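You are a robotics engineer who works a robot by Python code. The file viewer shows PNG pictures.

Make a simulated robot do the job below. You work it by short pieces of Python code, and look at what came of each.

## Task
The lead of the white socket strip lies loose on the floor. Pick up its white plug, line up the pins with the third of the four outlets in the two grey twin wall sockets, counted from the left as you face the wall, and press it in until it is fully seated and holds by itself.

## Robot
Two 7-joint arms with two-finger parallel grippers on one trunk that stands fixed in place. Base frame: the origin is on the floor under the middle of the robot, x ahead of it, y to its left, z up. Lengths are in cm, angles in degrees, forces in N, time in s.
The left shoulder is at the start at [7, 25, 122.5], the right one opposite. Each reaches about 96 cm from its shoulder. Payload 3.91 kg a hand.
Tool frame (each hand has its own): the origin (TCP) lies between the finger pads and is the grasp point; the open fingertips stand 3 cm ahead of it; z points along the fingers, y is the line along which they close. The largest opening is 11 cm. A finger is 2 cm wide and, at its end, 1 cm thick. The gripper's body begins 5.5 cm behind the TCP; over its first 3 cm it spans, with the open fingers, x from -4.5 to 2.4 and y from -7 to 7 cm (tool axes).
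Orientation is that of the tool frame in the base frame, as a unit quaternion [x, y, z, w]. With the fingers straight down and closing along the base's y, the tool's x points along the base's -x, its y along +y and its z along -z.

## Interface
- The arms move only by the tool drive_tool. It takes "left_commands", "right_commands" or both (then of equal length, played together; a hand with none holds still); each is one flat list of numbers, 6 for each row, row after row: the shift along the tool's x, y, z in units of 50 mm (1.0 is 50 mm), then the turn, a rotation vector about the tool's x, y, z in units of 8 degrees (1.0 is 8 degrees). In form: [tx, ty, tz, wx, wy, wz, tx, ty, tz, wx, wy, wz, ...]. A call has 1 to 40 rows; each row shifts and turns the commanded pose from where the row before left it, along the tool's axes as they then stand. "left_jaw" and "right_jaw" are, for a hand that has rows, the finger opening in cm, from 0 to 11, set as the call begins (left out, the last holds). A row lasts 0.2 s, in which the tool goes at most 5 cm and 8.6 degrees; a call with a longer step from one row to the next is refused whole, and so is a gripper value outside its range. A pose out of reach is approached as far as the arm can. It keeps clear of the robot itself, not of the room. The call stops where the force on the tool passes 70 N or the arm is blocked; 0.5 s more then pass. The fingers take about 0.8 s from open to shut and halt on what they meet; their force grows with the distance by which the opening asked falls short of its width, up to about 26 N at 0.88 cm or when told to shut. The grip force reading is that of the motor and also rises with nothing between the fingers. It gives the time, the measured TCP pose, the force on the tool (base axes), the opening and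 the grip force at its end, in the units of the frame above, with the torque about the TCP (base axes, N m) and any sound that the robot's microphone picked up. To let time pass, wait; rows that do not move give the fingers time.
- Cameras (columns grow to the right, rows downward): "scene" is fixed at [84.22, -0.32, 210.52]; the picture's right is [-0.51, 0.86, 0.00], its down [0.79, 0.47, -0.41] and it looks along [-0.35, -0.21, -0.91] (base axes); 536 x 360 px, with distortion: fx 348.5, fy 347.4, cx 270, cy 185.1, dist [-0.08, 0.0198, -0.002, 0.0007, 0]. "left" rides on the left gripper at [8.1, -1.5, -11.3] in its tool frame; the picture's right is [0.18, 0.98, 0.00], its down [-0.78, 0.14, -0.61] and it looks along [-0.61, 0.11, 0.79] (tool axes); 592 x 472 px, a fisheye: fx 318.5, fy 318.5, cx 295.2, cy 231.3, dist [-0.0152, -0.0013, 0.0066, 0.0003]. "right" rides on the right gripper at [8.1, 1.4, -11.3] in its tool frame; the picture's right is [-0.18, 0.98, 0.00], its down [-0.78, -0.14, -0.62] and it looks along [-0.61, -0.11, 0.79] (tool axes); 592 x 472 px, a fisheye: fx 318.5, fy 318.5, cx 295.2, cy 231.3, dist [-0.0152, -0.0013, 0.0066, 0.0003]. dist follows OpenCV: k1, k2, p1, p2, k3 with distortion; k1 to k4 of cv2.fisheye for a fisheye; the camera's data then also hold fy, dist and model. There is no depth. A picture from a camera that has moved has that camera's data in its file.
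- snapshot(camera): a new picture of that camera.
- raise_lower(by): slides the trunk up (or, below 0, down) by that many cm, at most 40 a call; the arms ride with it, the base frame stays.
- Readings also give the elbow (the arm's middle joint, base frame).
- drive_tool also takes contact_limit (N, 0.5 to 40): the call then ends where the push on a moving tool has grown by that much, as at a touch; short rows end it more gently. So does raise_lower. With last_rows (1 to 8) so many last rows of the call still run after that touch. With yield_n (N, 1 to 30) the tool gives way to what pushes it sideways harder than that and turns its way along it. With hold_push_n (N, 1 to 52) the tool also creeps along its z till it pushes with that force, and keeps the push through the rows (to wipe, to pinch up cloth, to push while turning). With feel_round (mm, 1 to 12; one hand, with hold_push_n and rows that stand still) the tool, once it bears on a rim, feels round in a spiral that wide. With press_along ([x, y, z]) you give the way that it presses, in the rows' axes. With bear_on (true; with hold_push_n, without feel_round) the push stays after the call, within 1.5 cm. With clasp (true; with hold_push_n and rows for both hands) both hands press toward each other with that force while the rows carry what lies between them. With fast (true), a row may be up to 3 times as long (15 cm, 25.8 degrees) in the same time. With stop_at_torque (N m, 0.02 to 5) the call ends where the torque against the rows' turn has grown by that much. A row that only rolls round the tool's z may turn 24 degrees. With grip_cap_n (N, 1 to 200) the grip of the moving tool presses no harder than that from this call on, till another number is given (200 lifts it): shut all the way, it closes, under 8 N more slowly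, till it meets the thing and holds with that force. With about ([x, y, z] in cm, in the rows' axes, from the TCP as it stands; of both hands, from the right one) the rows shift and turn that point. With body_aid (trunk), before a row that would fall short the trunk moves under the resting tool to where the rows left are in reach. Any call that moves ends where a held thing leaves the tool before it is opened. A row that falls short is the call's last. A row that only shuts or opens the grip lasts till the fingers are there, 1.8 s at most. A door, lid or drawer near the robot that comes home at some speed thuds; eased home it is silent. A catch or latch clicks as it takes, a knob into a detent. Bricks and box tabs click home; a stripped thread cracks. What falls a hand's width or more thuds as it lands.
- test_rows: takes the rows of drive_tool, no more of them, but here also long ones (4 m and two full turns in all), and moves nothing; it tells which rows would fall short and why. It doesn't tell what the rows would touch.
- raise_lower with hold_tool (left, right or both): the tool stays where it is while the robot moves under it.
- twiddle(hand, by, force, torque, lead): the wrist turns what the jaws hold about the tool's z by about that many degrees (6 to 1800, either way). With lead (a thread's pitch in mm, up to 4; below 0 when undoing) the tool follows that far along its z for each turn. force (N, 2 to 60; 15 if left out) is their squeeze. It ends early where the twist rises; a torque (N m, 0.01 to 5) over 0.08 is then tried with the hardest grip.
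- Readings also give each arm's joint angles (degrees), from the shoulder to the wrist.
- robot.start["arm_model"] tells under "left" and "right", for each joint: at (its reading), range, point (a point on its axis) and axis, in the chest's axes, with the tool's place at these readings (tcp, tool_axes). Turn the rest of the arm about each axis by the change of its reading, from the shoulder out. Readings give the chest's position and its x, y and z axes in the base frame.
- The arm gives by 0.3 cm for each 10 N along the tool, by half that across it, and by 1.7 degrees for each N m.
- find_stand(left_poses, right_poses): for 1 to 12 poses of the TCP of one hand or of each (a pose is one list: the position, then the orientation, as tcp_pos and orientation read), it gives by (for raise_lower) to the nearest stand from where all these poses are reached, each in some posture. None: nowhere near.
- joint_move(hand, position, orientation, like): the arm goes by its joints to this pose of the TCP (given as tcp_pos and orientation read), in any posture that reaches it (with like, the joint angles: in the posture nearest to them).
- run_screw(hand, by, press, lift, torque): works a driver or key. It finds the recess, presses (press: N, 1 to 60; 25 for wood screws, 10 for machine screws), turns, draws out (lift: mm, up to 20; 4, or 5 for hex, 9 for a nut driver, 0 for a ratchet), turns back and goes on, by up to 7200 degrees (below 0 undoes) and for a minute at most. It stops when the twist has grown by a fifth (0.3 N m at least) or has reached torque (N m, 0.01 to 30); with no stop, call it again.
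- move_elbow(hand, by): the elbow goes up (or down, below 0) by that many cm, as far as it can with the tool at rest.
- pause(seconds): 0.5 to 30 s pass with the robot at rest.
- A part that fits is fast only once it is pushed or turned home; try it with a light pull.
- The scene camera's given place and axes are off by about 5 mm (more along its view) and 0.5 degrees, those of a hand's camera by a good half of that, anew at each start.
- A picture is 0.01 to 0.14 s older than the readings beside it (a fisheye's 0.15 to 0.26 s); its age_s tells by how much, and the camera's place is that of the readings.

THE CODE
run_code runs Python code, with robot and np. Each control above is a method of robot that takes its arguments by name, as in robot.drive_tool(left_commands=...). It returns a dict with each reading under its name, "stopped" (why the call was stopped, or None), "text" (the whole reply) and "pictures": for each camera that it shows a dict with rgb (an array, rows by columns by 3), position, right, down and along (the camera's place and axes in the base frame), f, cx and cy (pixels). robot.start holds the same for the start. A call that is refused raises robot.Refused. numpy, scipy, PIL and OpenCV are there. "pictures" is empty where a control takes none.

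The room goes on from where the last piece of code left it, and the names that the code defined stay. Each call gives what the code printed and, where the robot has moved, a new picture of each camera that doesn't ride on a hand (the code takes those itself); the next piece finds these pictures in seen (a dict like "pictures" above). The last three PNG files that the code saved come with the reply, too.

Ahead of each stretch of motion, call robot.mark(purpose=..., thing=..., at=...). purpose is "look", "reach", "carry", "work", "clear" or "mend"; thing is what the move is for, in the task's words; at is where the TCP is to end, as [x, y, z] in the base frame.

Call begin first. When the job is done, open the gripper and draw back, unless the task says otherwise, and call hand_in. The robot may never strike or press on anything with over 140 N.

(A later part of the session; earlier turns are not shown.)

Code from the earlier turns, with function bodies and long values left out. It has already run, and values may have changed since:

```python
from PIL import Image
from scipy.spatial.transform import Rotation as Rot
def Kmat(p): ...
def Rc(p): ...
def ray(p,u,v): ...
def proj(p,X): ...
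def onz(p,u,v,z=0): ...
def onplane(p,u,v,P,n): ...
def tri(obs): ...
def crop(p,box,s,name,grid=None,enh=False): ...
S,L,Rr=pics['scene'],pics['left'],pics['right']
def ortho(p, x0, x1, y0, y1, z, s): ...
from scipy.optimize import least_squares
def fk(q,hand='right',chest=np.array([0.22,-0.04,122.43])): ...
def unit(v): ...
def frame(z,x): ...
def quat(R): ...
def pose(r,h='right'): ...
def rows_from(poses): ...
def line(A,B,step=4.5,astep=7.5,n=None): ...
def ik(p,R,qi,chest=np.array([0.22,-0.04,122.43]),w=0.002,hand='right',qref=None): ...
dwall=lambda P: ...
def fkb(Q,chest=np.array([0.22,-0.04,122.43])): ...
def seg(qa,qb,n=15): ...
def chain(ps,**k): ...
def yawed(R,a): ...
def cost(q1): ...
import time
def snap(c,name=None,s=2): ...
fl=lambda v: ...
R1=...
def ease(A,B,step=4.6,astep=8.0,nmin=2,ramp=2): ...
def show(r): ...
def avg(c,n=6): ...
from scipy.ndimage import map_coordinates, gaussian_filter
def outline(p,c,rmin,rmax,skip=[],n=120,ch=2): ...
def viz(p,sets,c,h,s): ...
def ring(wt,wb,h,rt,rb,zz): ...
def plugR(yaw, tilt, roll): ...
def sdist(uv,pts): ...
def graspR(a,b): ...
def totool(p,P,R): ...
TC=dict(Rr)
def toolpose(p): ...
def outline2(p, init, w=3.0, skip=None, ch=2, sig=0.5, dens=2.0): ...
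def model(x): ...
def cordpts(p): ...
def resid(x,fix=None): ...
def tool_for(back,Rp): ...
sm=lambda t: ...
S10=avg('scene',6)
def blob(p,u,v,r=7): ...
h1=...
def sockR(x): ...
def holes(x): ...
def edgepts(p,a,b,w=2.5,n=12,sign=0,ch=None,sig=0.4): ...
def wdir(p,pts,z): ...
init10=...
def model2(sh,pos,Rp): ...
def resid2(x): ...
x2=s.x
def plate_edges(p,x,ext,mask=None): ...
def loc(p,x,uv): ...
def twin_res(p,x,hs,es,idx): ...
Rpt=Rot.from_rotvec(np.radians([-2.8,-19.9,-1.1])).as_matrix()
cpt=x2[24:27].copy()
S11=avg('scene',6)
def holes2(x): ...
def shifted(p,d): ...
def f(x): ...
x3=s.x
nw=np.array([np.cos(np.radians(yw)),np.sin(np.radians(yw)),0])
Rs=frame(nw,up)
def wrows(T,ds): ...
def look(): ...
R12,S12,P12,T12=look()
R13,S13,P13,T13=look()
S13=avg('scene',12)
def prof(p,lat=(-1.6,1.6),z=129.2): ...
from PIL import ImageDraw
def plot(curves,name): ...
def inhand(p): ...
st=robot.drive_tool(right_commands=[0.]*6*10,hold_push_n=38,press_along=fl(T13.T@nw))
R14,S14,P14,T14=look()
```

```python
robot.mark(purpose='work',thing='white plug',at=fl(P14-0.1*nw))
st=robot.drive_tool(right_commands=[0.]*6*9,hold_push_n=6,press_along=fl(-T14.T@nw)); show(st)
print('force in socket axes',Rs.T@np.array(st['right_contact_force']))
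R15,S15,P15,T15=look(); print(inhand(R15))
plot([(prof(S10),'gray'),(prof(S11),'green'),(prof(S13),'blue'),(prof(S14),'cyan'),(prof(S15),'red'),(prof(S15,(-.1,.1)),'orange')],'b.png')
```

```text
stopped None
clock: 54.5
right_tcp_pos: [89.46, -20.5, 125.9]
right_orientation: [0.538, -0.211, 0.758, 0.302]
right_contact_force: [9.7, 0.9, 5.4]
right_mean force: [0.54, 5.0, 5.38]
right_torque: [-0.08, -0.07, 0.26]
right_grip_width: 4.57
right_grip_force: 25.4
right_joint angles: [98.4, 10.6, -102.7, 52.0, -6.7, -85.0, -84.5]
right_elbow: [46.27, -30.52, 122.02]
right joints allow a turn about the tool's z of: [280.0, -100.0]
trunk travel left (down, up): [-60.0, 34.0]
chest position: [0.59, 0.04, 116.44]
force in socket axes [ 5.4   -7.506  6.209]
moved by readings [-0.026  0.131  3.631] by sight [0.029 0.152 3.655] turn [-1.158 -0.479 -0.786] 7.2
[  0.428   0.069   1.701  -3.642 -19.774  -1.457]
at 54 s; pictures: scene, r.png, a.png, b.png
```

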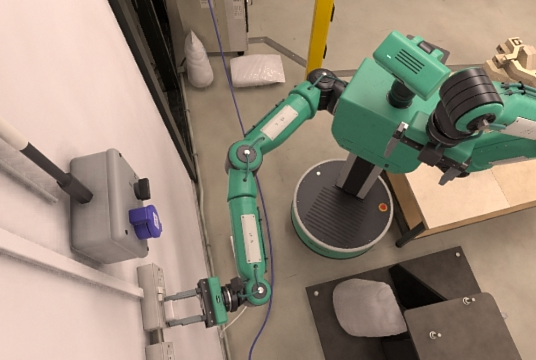

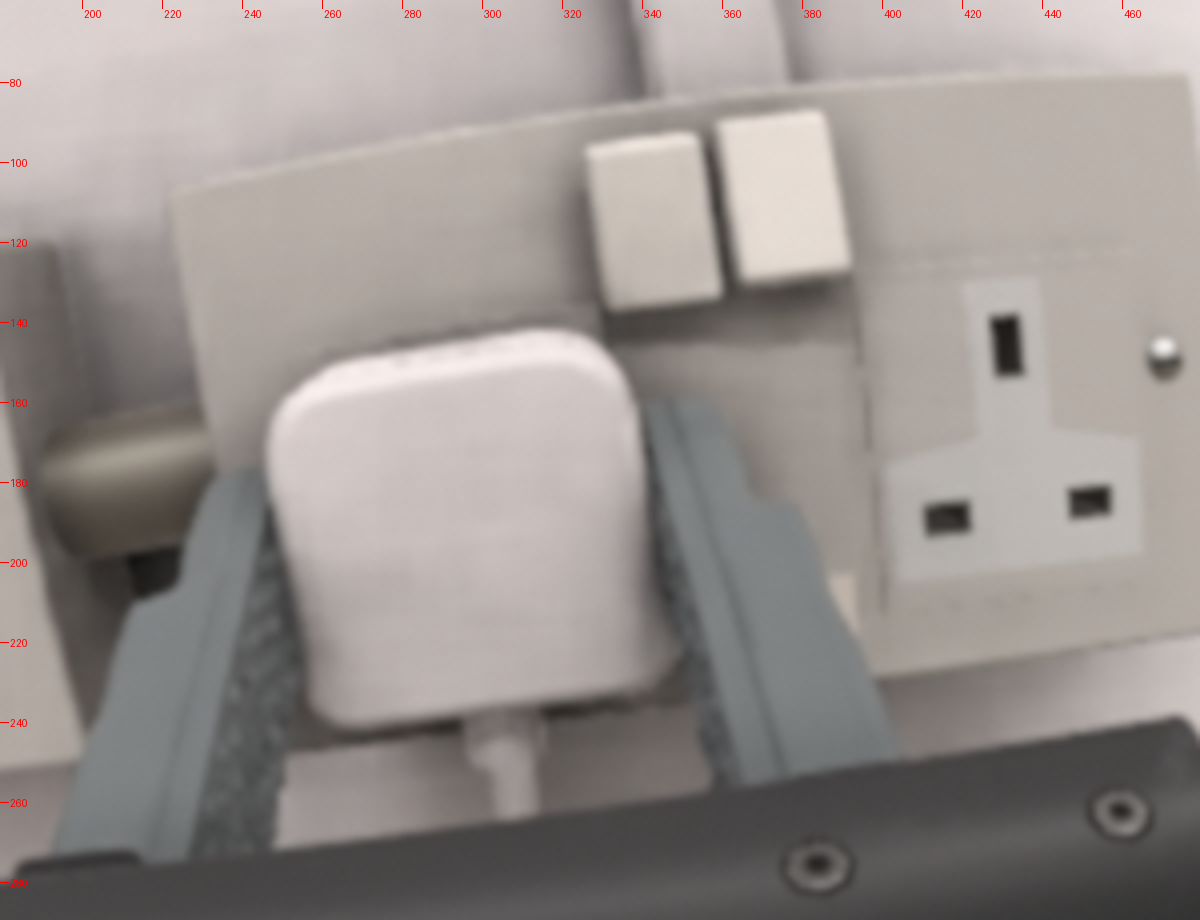

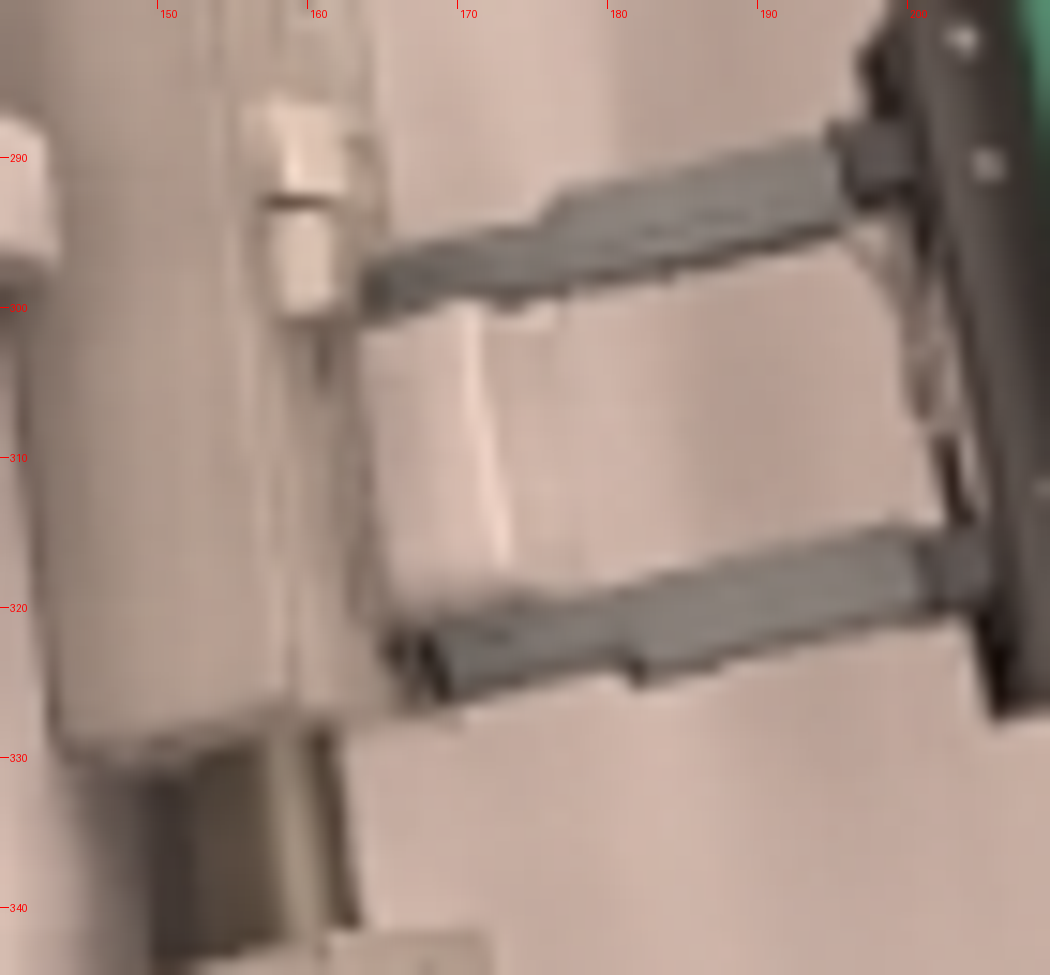

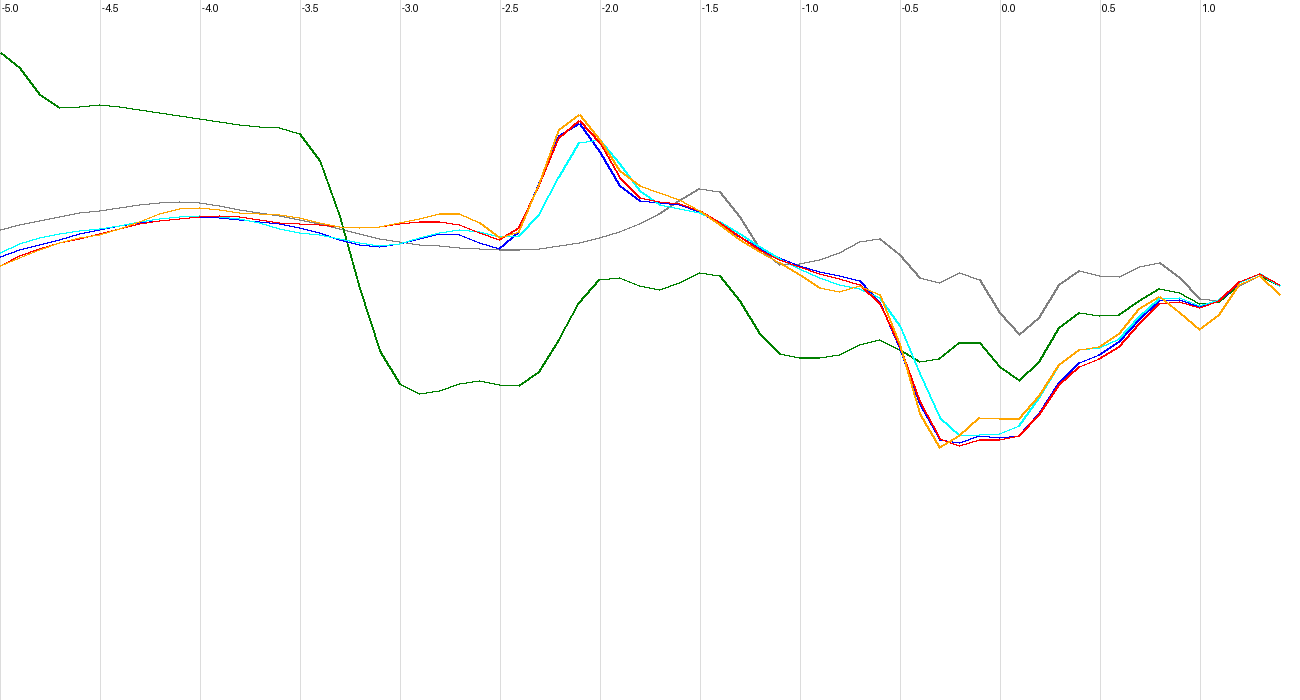

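```python
edge=P15+T15@[-0.9,0,3]; ctr=P15+T15@(cpt+Rpt@[0,0,-0.35]); print('lower tip edge vs plug centre',Rs.T@(edge-ctr))
robot.mark(purpose='clear',thing='white plug',at=fl(P15+Rs@[0.6,0,-3.1]))
st=robot.drive_tool(right_commands=wrows(T15,[(0,0,0),(0,0,0),(0,0,-0.3),(0.1,0,-0.9),(0.3,0,-1.1),(0.3,0,-0.6)]),right_jaw=6.2); show(st)
R16,S16,P16,T16=look()
plot([(prof(S10),'gray'),(prof(S13),'blue'),(prof(S14),'cyan'),(prof(S16),'red'),(prof(S16,(-.1,.1)),'orange')],'b.png')
print('R1 plate/holes',loc(R1,x3,[(306.5,64.5),(372.7,62.2),(298.5,12.5)]).round(2),loc(R1,x3,h1).round(2))
print(Rs.T@(P16+T16@[-0.9,0,3]-ctr))
```

```text
lower tip edge vs plug centre [-0.882 -0.144  1.894]
stopped None
clock: 57.7
right_tcp_pos: [87.23, -18.24, 126.41]
right_orientation: [0.538, -0.214, 0.755, 0.308]
right_contact_force: [0.3, -0.1, -0.1]
right_torque: [0.01, -0.01, -0.02]
right_grip_width: 6.21
right_grip_force: 0.1
right_joint angles: [99.1, 10.7, -102.0, 57.1, -6.4, -90.2, -86.5]
right_elbow: [46.35, -30.42, 122.31]
right joints allow a turn about the tool's z of: [280.0, -100.0]
trunk travel left (down, up): [-60.0, 34.0]
chest position: [0.47, -0.15, 116.44]
moved by readings [0.411 0.039 0.435] by sight [0.53  0.193 0.358] turn [-1.859 -0.466 -1.019] 43.0
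R1 plate/holes [[-3.4  -5.61 -0.  ]
 [-3.39  9.74  0.  ]
 [ 4.81 -5.47  0.  ]] [[ 1.31 -2.18 -0.  ]
 [-1.05 -3.3   0.  ]
 [-1.07 -1.04  0.  ]
 [ 1.32  5.72 -0.  ]
 [-1.09  4.6   0.  ]
 [-1.09  6.89 -0.  ]]
[-0.445 -0.198 -1.3  ]
at 58 s; pictures: scene, r.png, a.png, b.png
```

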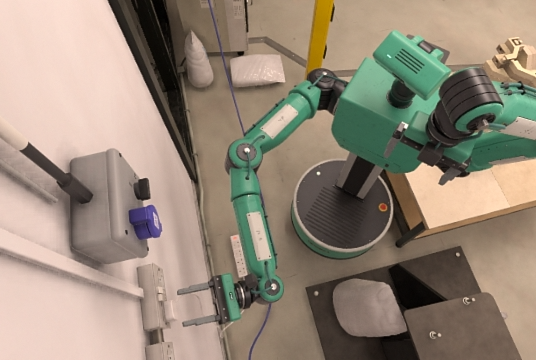

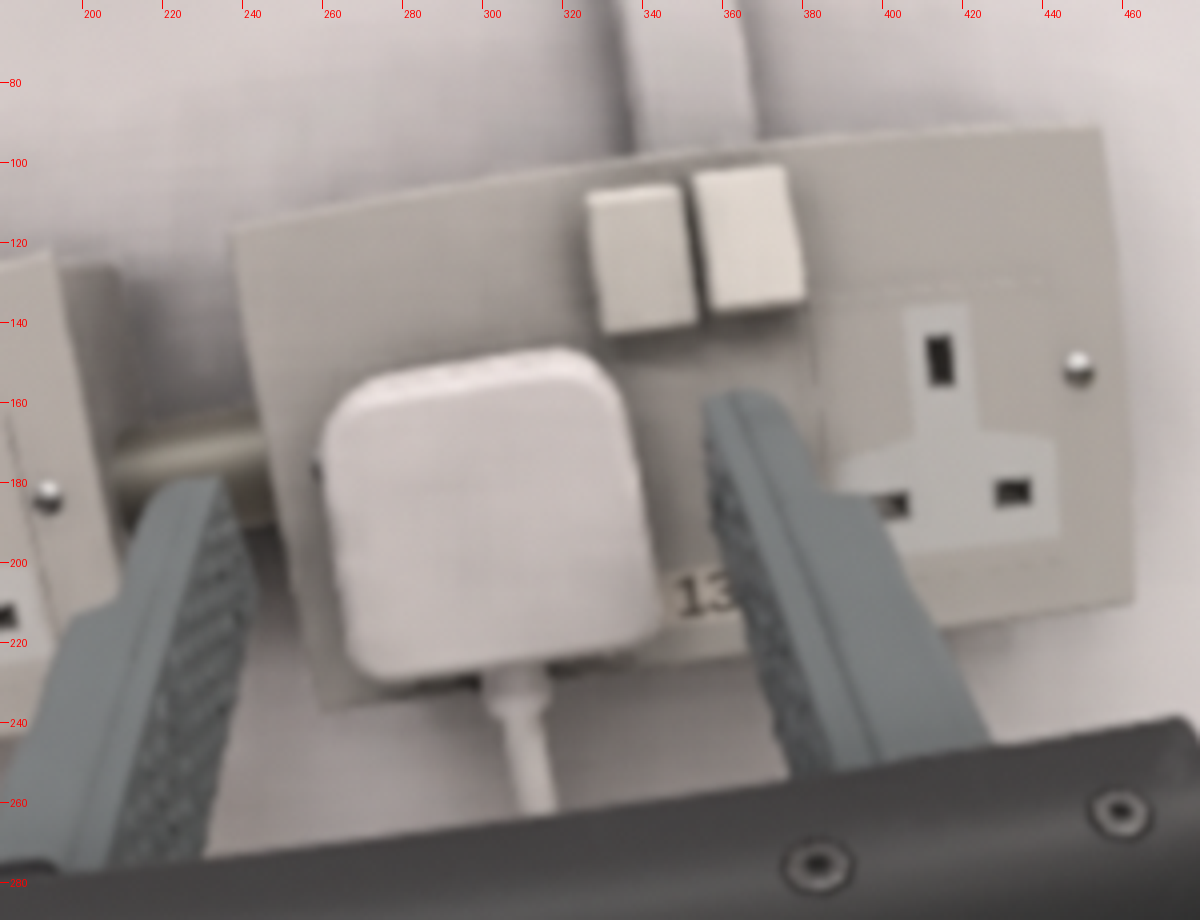

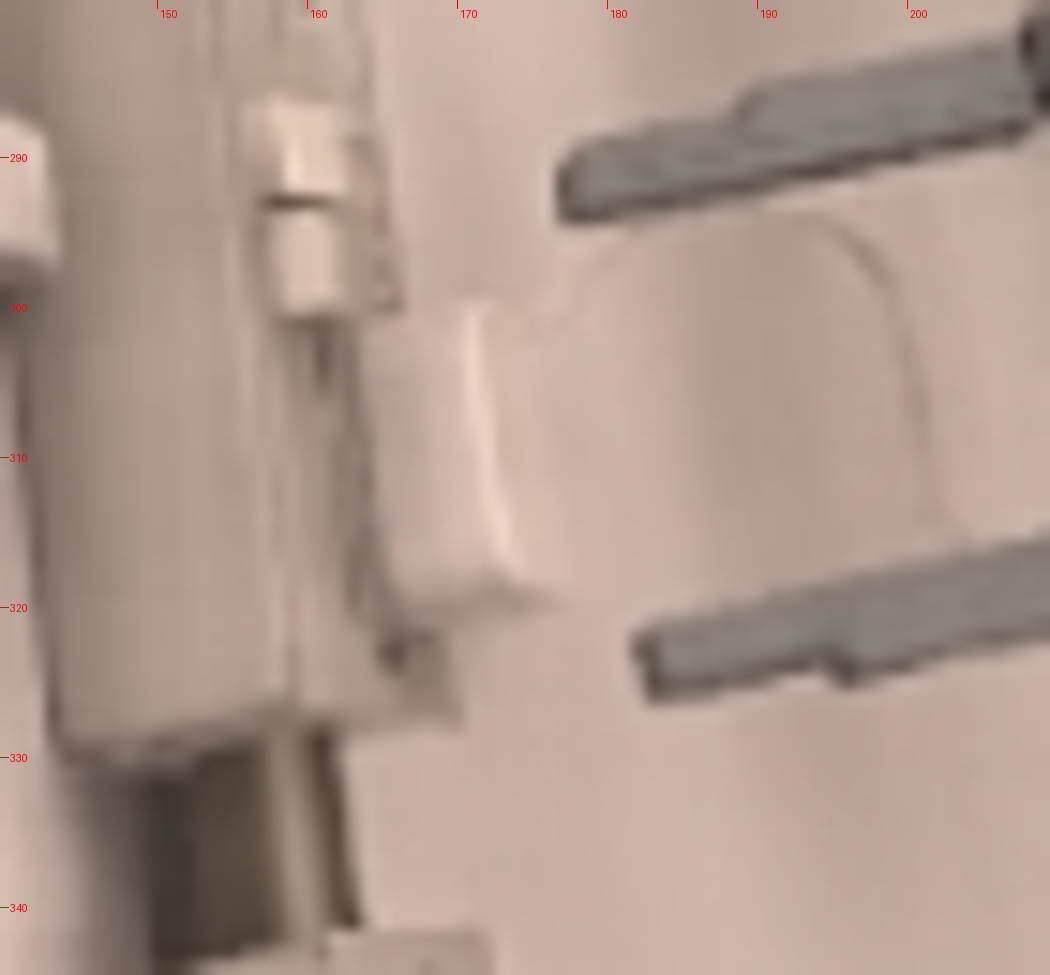

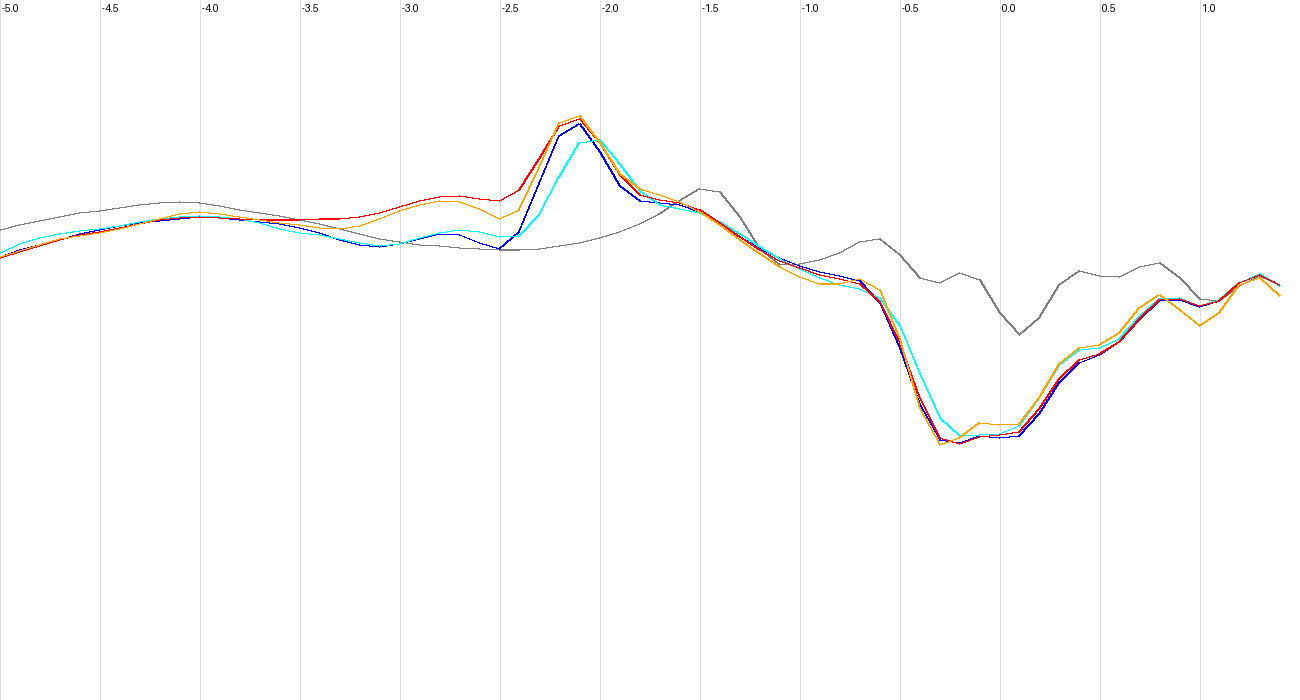

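```python
robot.mark(purpose='work',thing='white plug',at=fl(P16+Rs@[0.2,0.15,1.3]))
st=robot.drive_tool(right_commands=wrows(T16,[(0.1,0.07,0.2),(0.1,0.08,0.3)]),right_jaw=0); print(st['right_grip_width'],st['right_contact_force'])
assert st['right_grip_width']<0.5
st=robot.drive_tool(right_commands=[0.]*6*12,hold_push_n=48,press_along=fl(T16.T@nw)); show(st)
print('force in socket axes',Rs.T@np.array(st['right_contact_force']))
R17,S17,P17,T17=look()
plot([(prof(S10),'gray'),(prof(S16),'blue'),(prof(S14),'cyan'),(prof(S17),'red'),(prof(S17,(-.1,.1)),'orange')],'b.png')
```

```text
0.01 [-1.1, -0.9, 0.6]
stopped None
clock: 61.0
right_tcp_pos: [87.92, -18.94, 126.75]
right_orientation: [0.536, -0.215, 0.755, 0.31]
right_contact_force: [-46.7, 22.5, -5.9]
right_mean force: [-32.6, 15.33, -4.21]
right_torque: [0.11, 0.08, -0.51]
right_grip_width: 0.01
right_grip_force: 21.0
right_joint angles: [98.1, 9.8, -101.6, 52.2, -6.8, -86.8, -86.0]
right_elbow: [46.3, -29.84, 121.82]
right joints allow a turn about the tool's z of: [280.0, -100.0]
trunk travel left (down, up): [-60.0, 34.0]
chest position: [-0.31, 0.46, 116.39]
force in socket axes [ -5.9    17.197 -48.902]
moved by readings [0.794 0.238 1.562] by sight [0.796 0.274 1.552] turn [-2.249 -0.502 -0.978] 1.4
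at 61 s; pictures: scene, r.png, a.png, b.png
```

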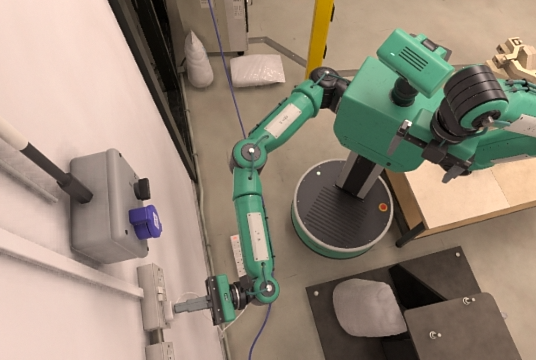

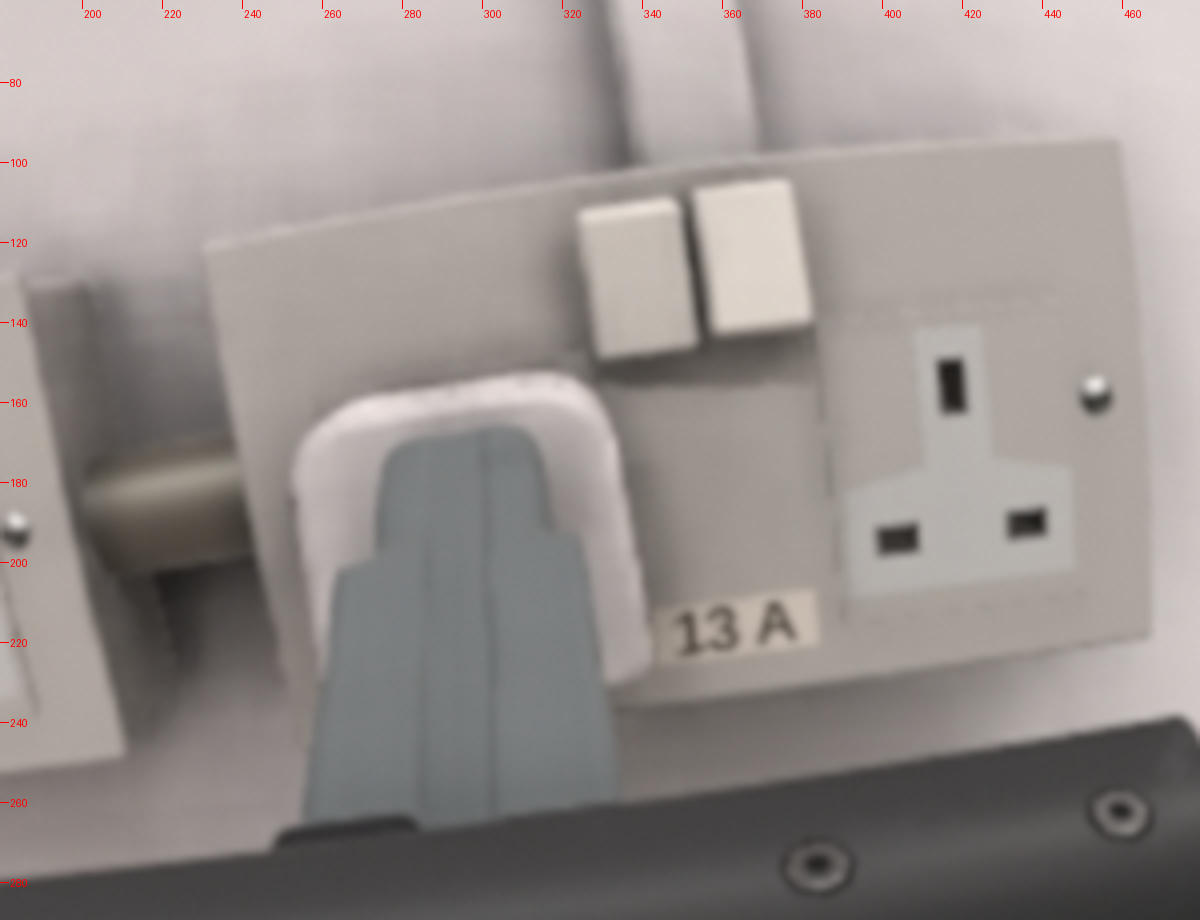

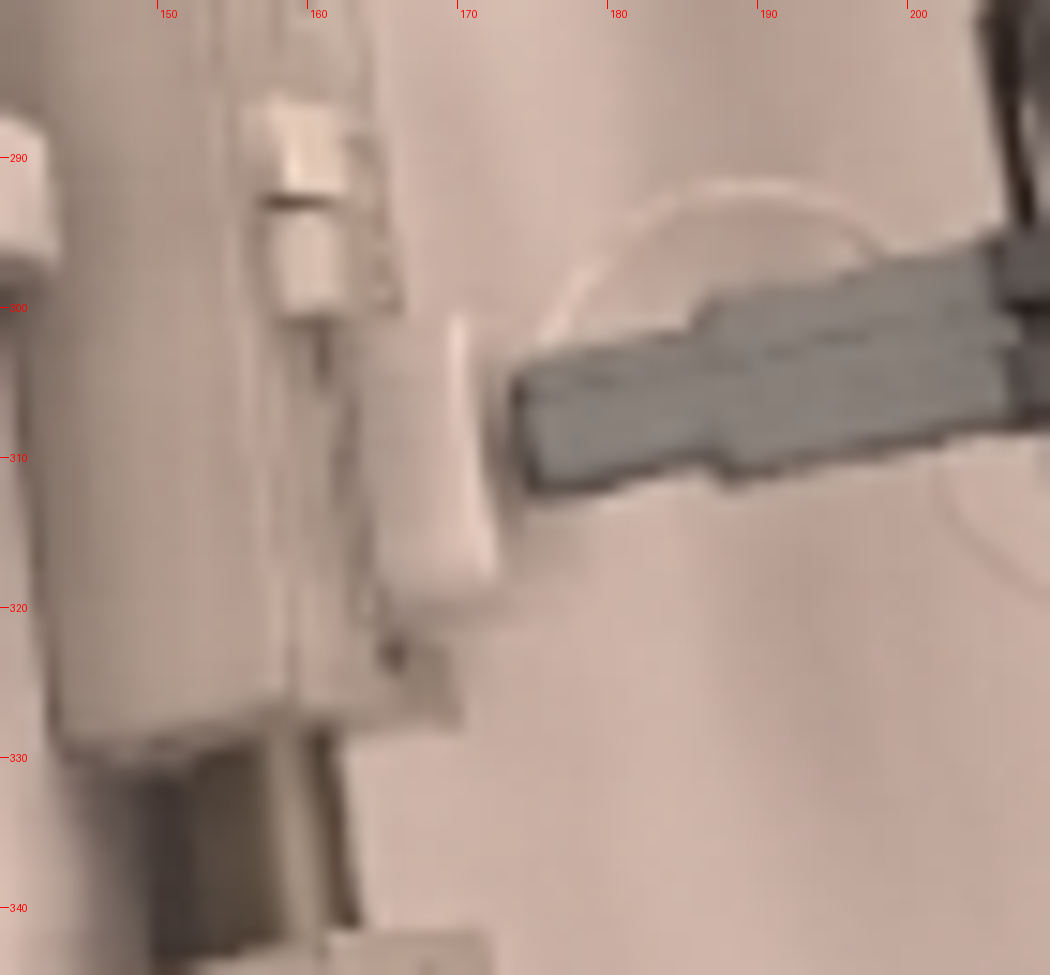

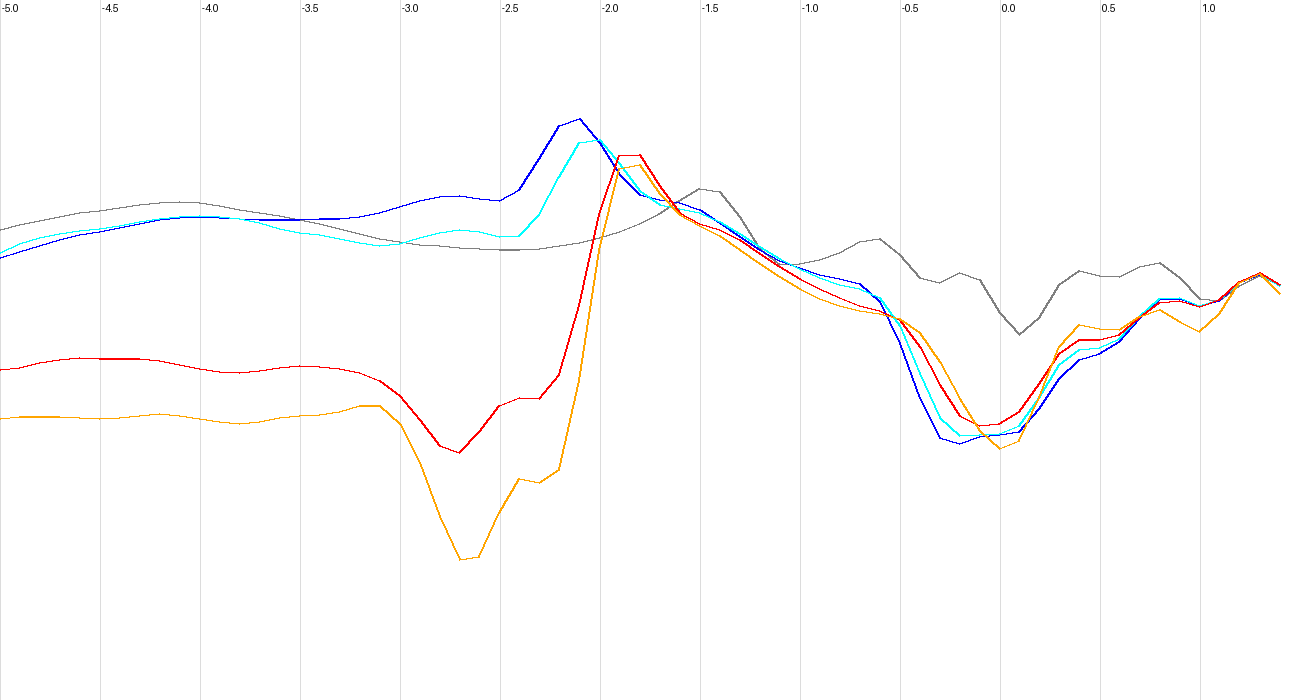

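```python
robot.mark(purpose='clear',thing='white plug',at=fl(P17-1.5*nw))
st=robot.drive_tool(right_commands=wrows(T16,[(0,0,-0.6),(0,0,-1.1),(0,0,-1.2),(0,0,-0.9)])); show(st)
R18,S18,P18,T18=look()
plot([(prof(S10),'gray'),(prof(S16),'blue'),(prof(S17),'cyan'),(prof(S18),'red'),(prof(S18,(-.1,.1)),'orange')],'b.png')
```

```text
stopped None
clock: 63.0
right_tcp_pos: [87.06, -18.43, 126.55]
right_orientation: [0.539, -0.216, 0.754, 0.307]
right_contact_force: [-0.3, -0.4, 0.2]
right_torque: [-0.01, 0.02, 0.02]
right_grip_width: 0.01
right_grip_force: 19.9
right_joint angles: [98.8, 11.1, -100.9, 57.3, -7.0, -90.1, -86.9]
right_elbow: [46.26, -30.7, 122.34]
right joints allow a turn about the tool's z of: [280.0, -100.0]
trunk travel left (down, up): [-60.0, 34.0]
chest position: [0.42, -0.04, 116.44]
moved by readings [0.55  0.321 0.562] by sight [0.663 0.317 0.328] turn [-1.75  -0.75  -0.859] 1.6
at 63 s; pictures: scene, r.png, a.png, b.png
```

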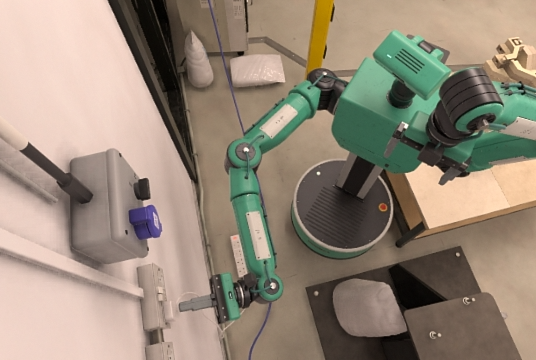

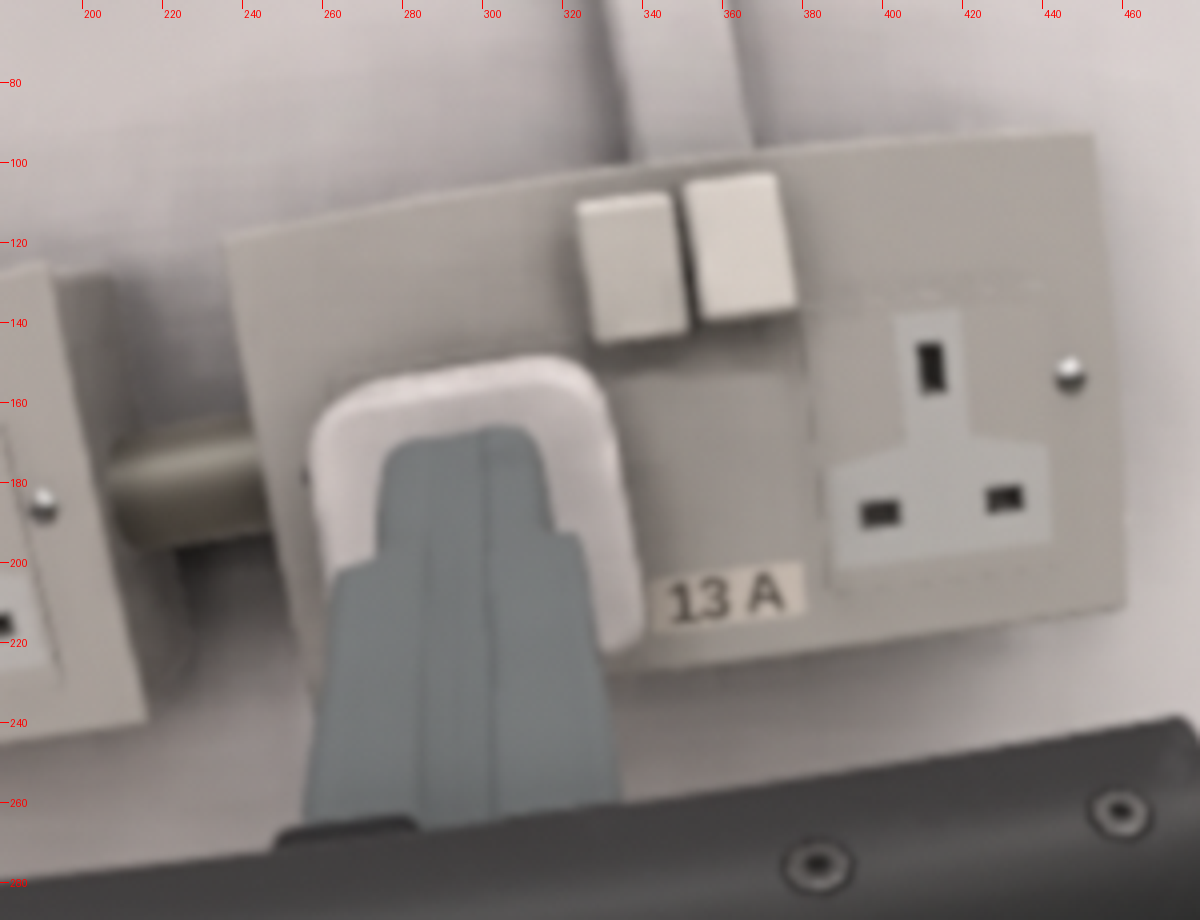

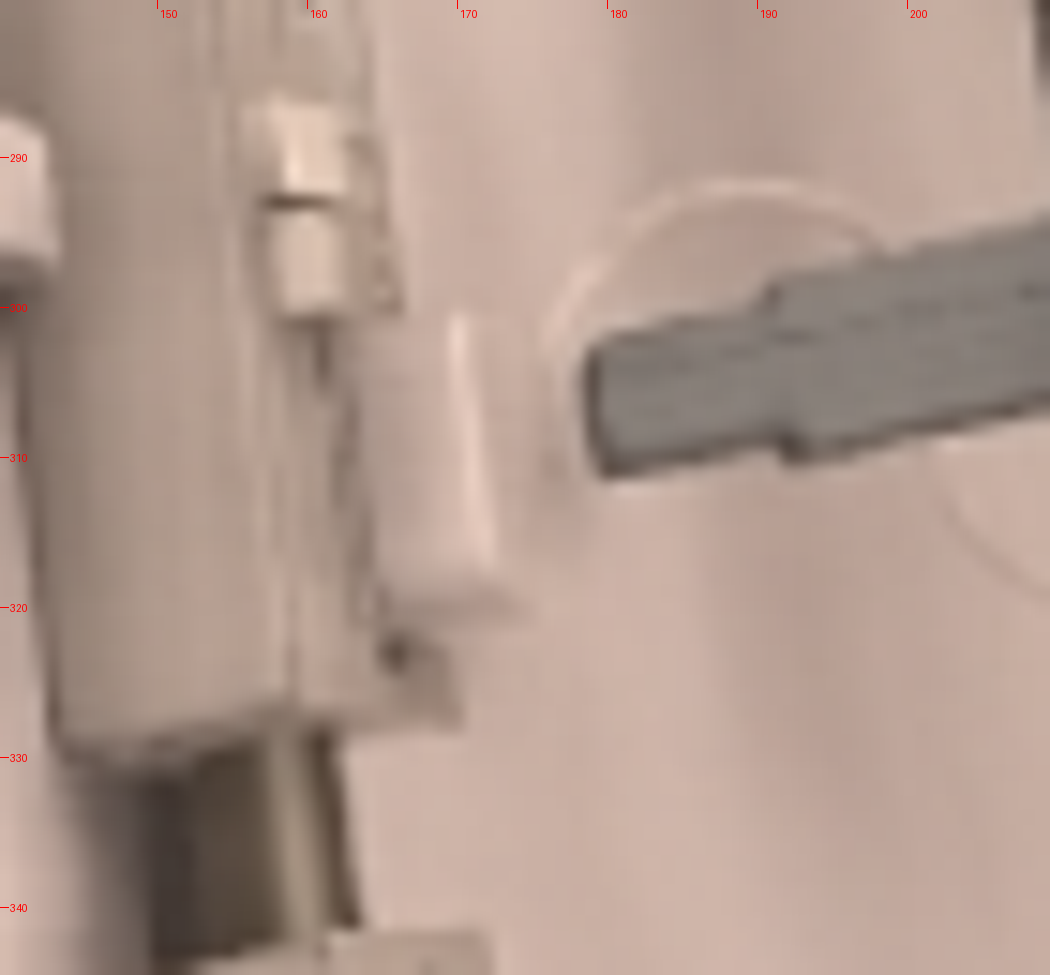

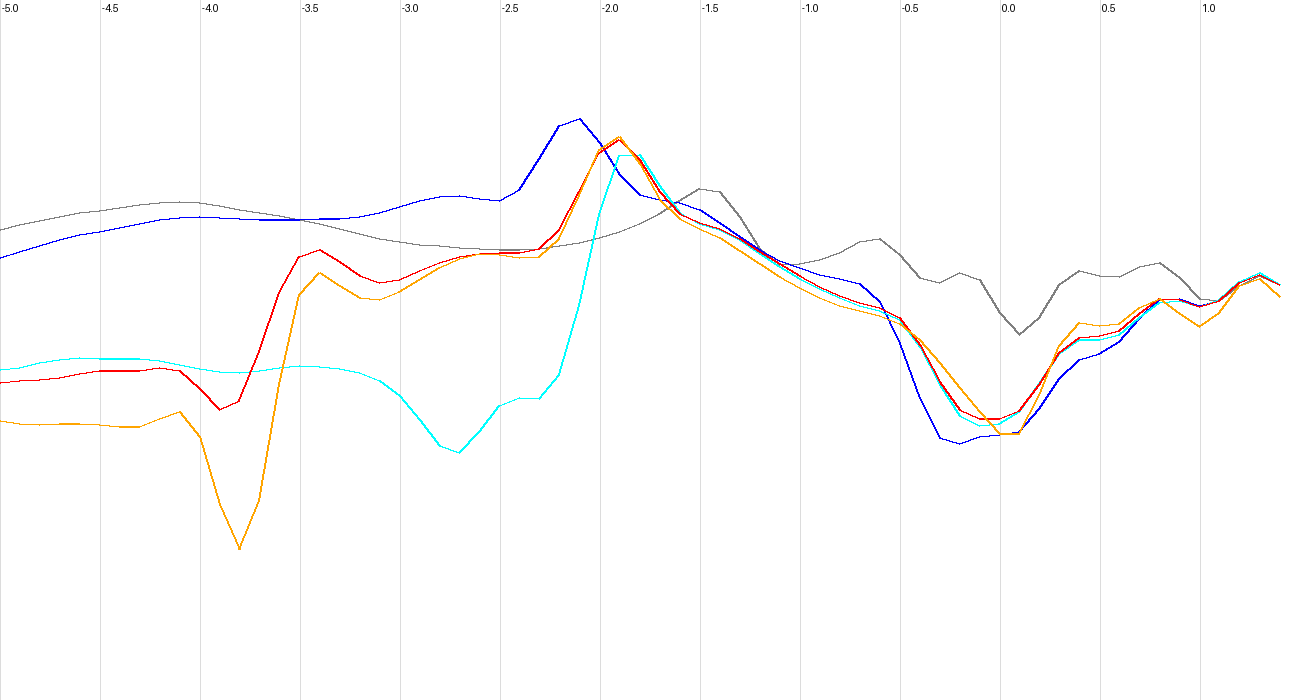

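```python
tgt=(P18+np.array([-10,7.5,0]),T18)
rw=rows_from(ease((P18,T18),tgt,step=3)); t=robot.test_rows(right_commands=rw)['text']; print(t); assert 'every row' in t
robot.mark(purpose='clear',thing='white plug',at=fl(tgt[0]))
st=robot.drive_tool(right_commands=rw,right_jaw=11); show(st)
time.sleep(0.5); R19=snap('right','r.png'); S19=avg('scene',5); L19=snap('left','l.png')
for p in (S18,S19):
    ds,v=prof(p); m_=(ds>-2.6)&(ds<-1.2); print(ds[m_][v[m_].argmax()])
Image.fromarray(np.hstack([np.array(crop(p,(120,210,290,360),4,'a.png')) for p in (S,S19)])).save('a.png')
```

```text
every row is in reach
stopped None
clock: 64.7
right_tcp_pos: [76.99, -10.89, 126.69]
right_orientation: [0.539, -0.216, 0.756, 0.303]
right_contact_force: [0.5, -0.4, -0.1]
right_torque: [0.0, -0.01, -0.02]
right_grip_width: 11.0
right_grip_force: 0.2
right_joint angles: [101.1, 11.4, -100.3, 77.4, -6.0, -109.0, -90.7]
right_elbow: [45.82, -30.68, 123.77]
right joints allow a turn about the tool's z of: [300.0, -110.0]
trunk travel left (down, up): [-60.0, 34.0]
chest position: [0.41, -0.03, 116.44]
-1.900000000000011
-2.0000000000000107
at 65 s; pictures: scene, r.png, l.png, a.png
```

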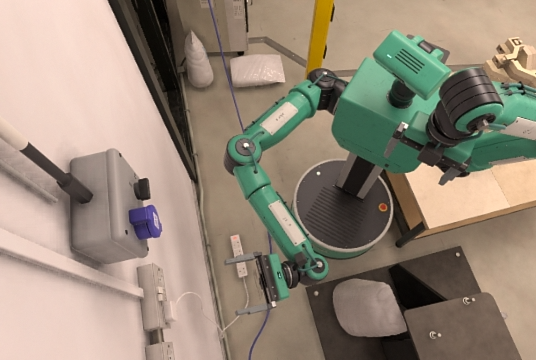

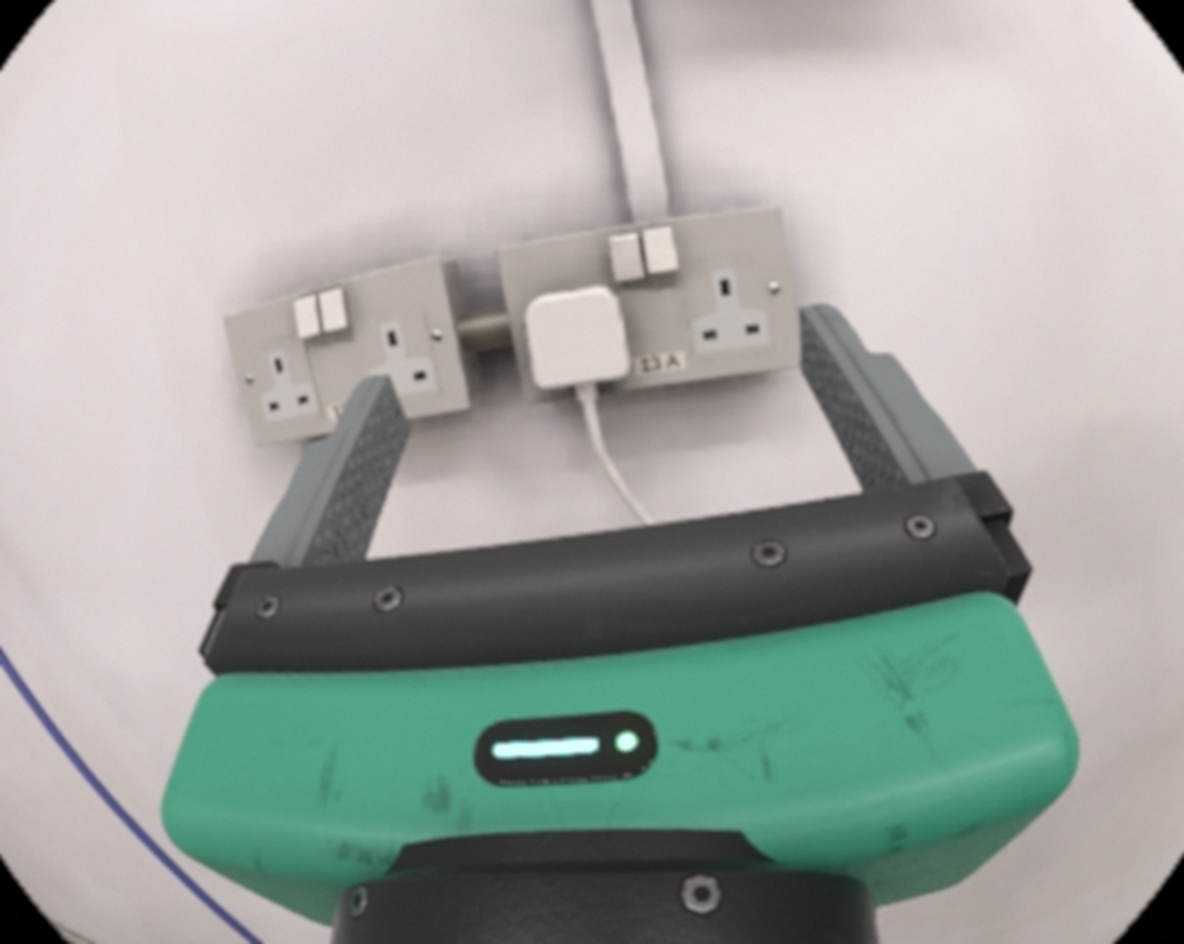

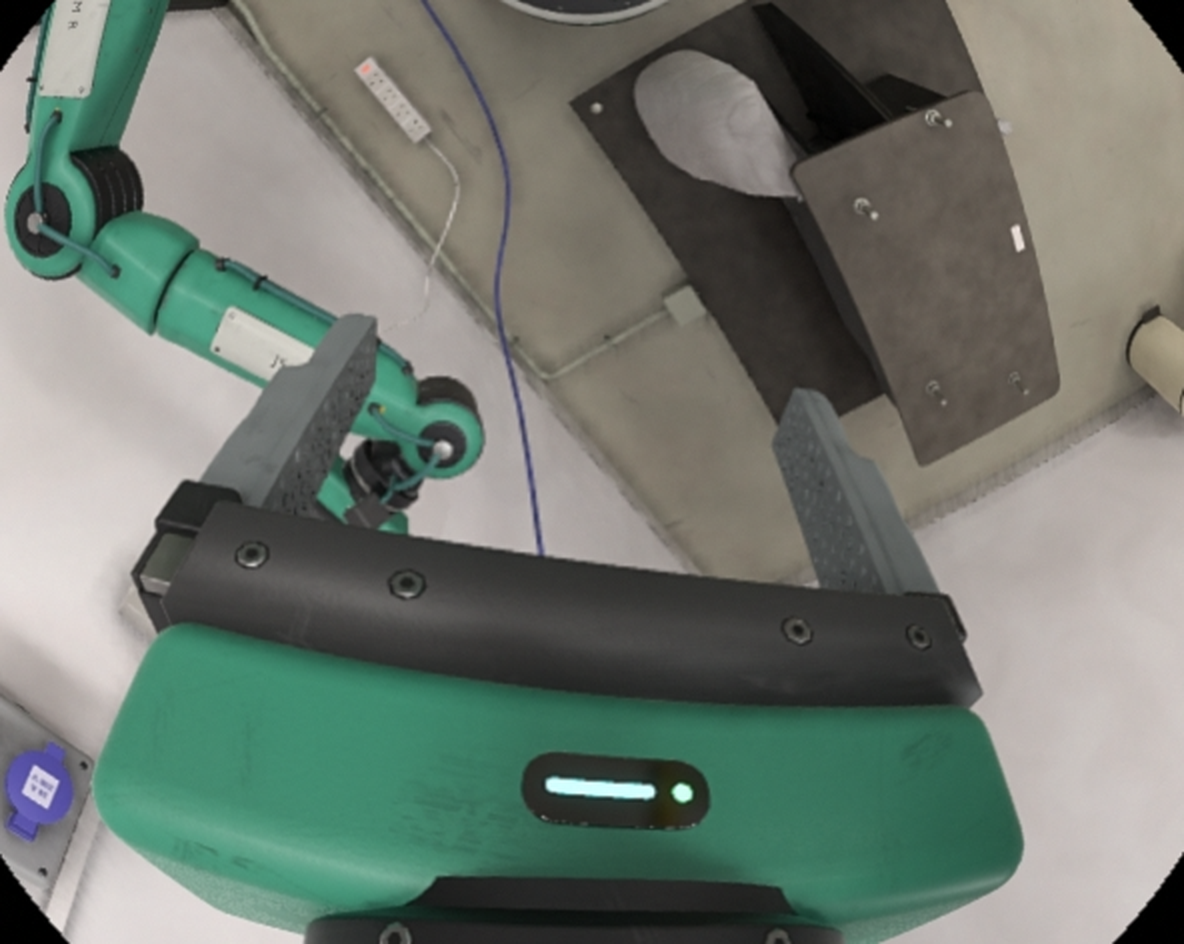

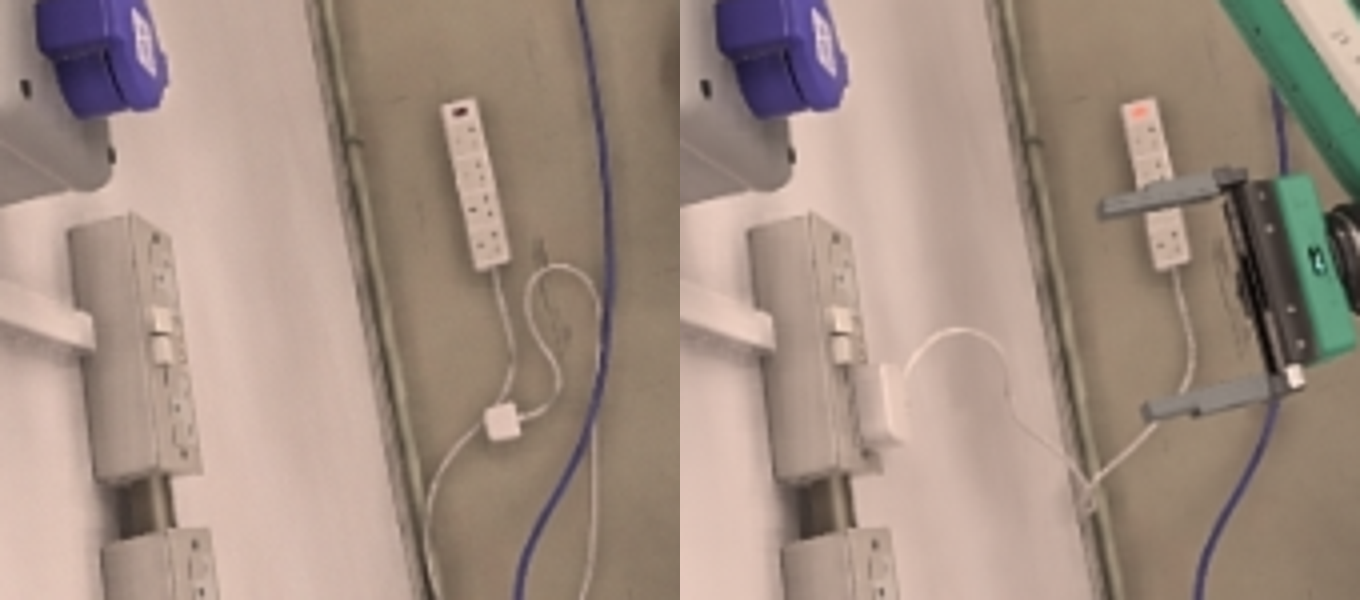

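```python
time.sleep(3); S20=avg('scene',8)
plot([(prof(S16),'blue'),(prof(S17),'cyan'),(prof(S18),'green'),(prof(S19),'orange'),(prof(S20),'red')],'b.png')
print([p['rgb'][237:239,233:237].mean((0,1)).round() for p in (S,S16,S18,S19,S20)])
```

```text
[array([123.,  94.,  84.]), array([229., 160., 141.]), array([229., 159., 141.]), array([230., 160., 141.]), array([229., 160., 141.])]
at 65 s; pictures: b.png
```

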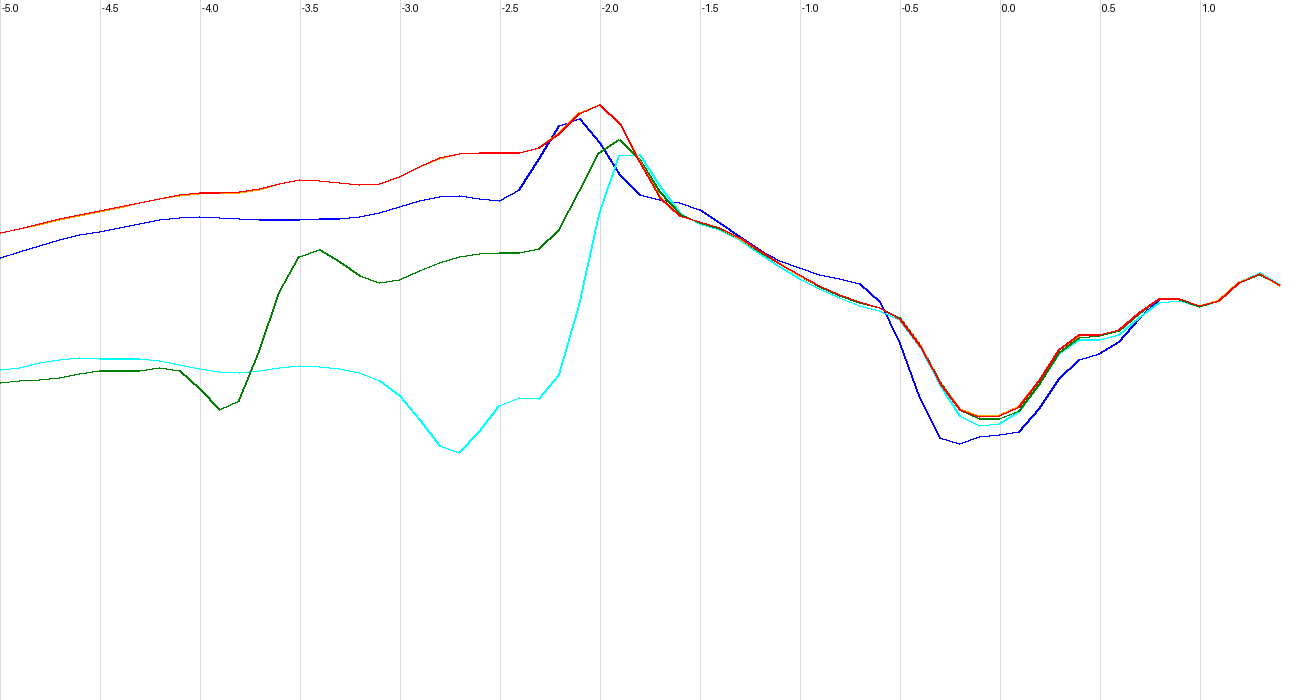

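Request:
hand_in()

```text
Handed in.
```

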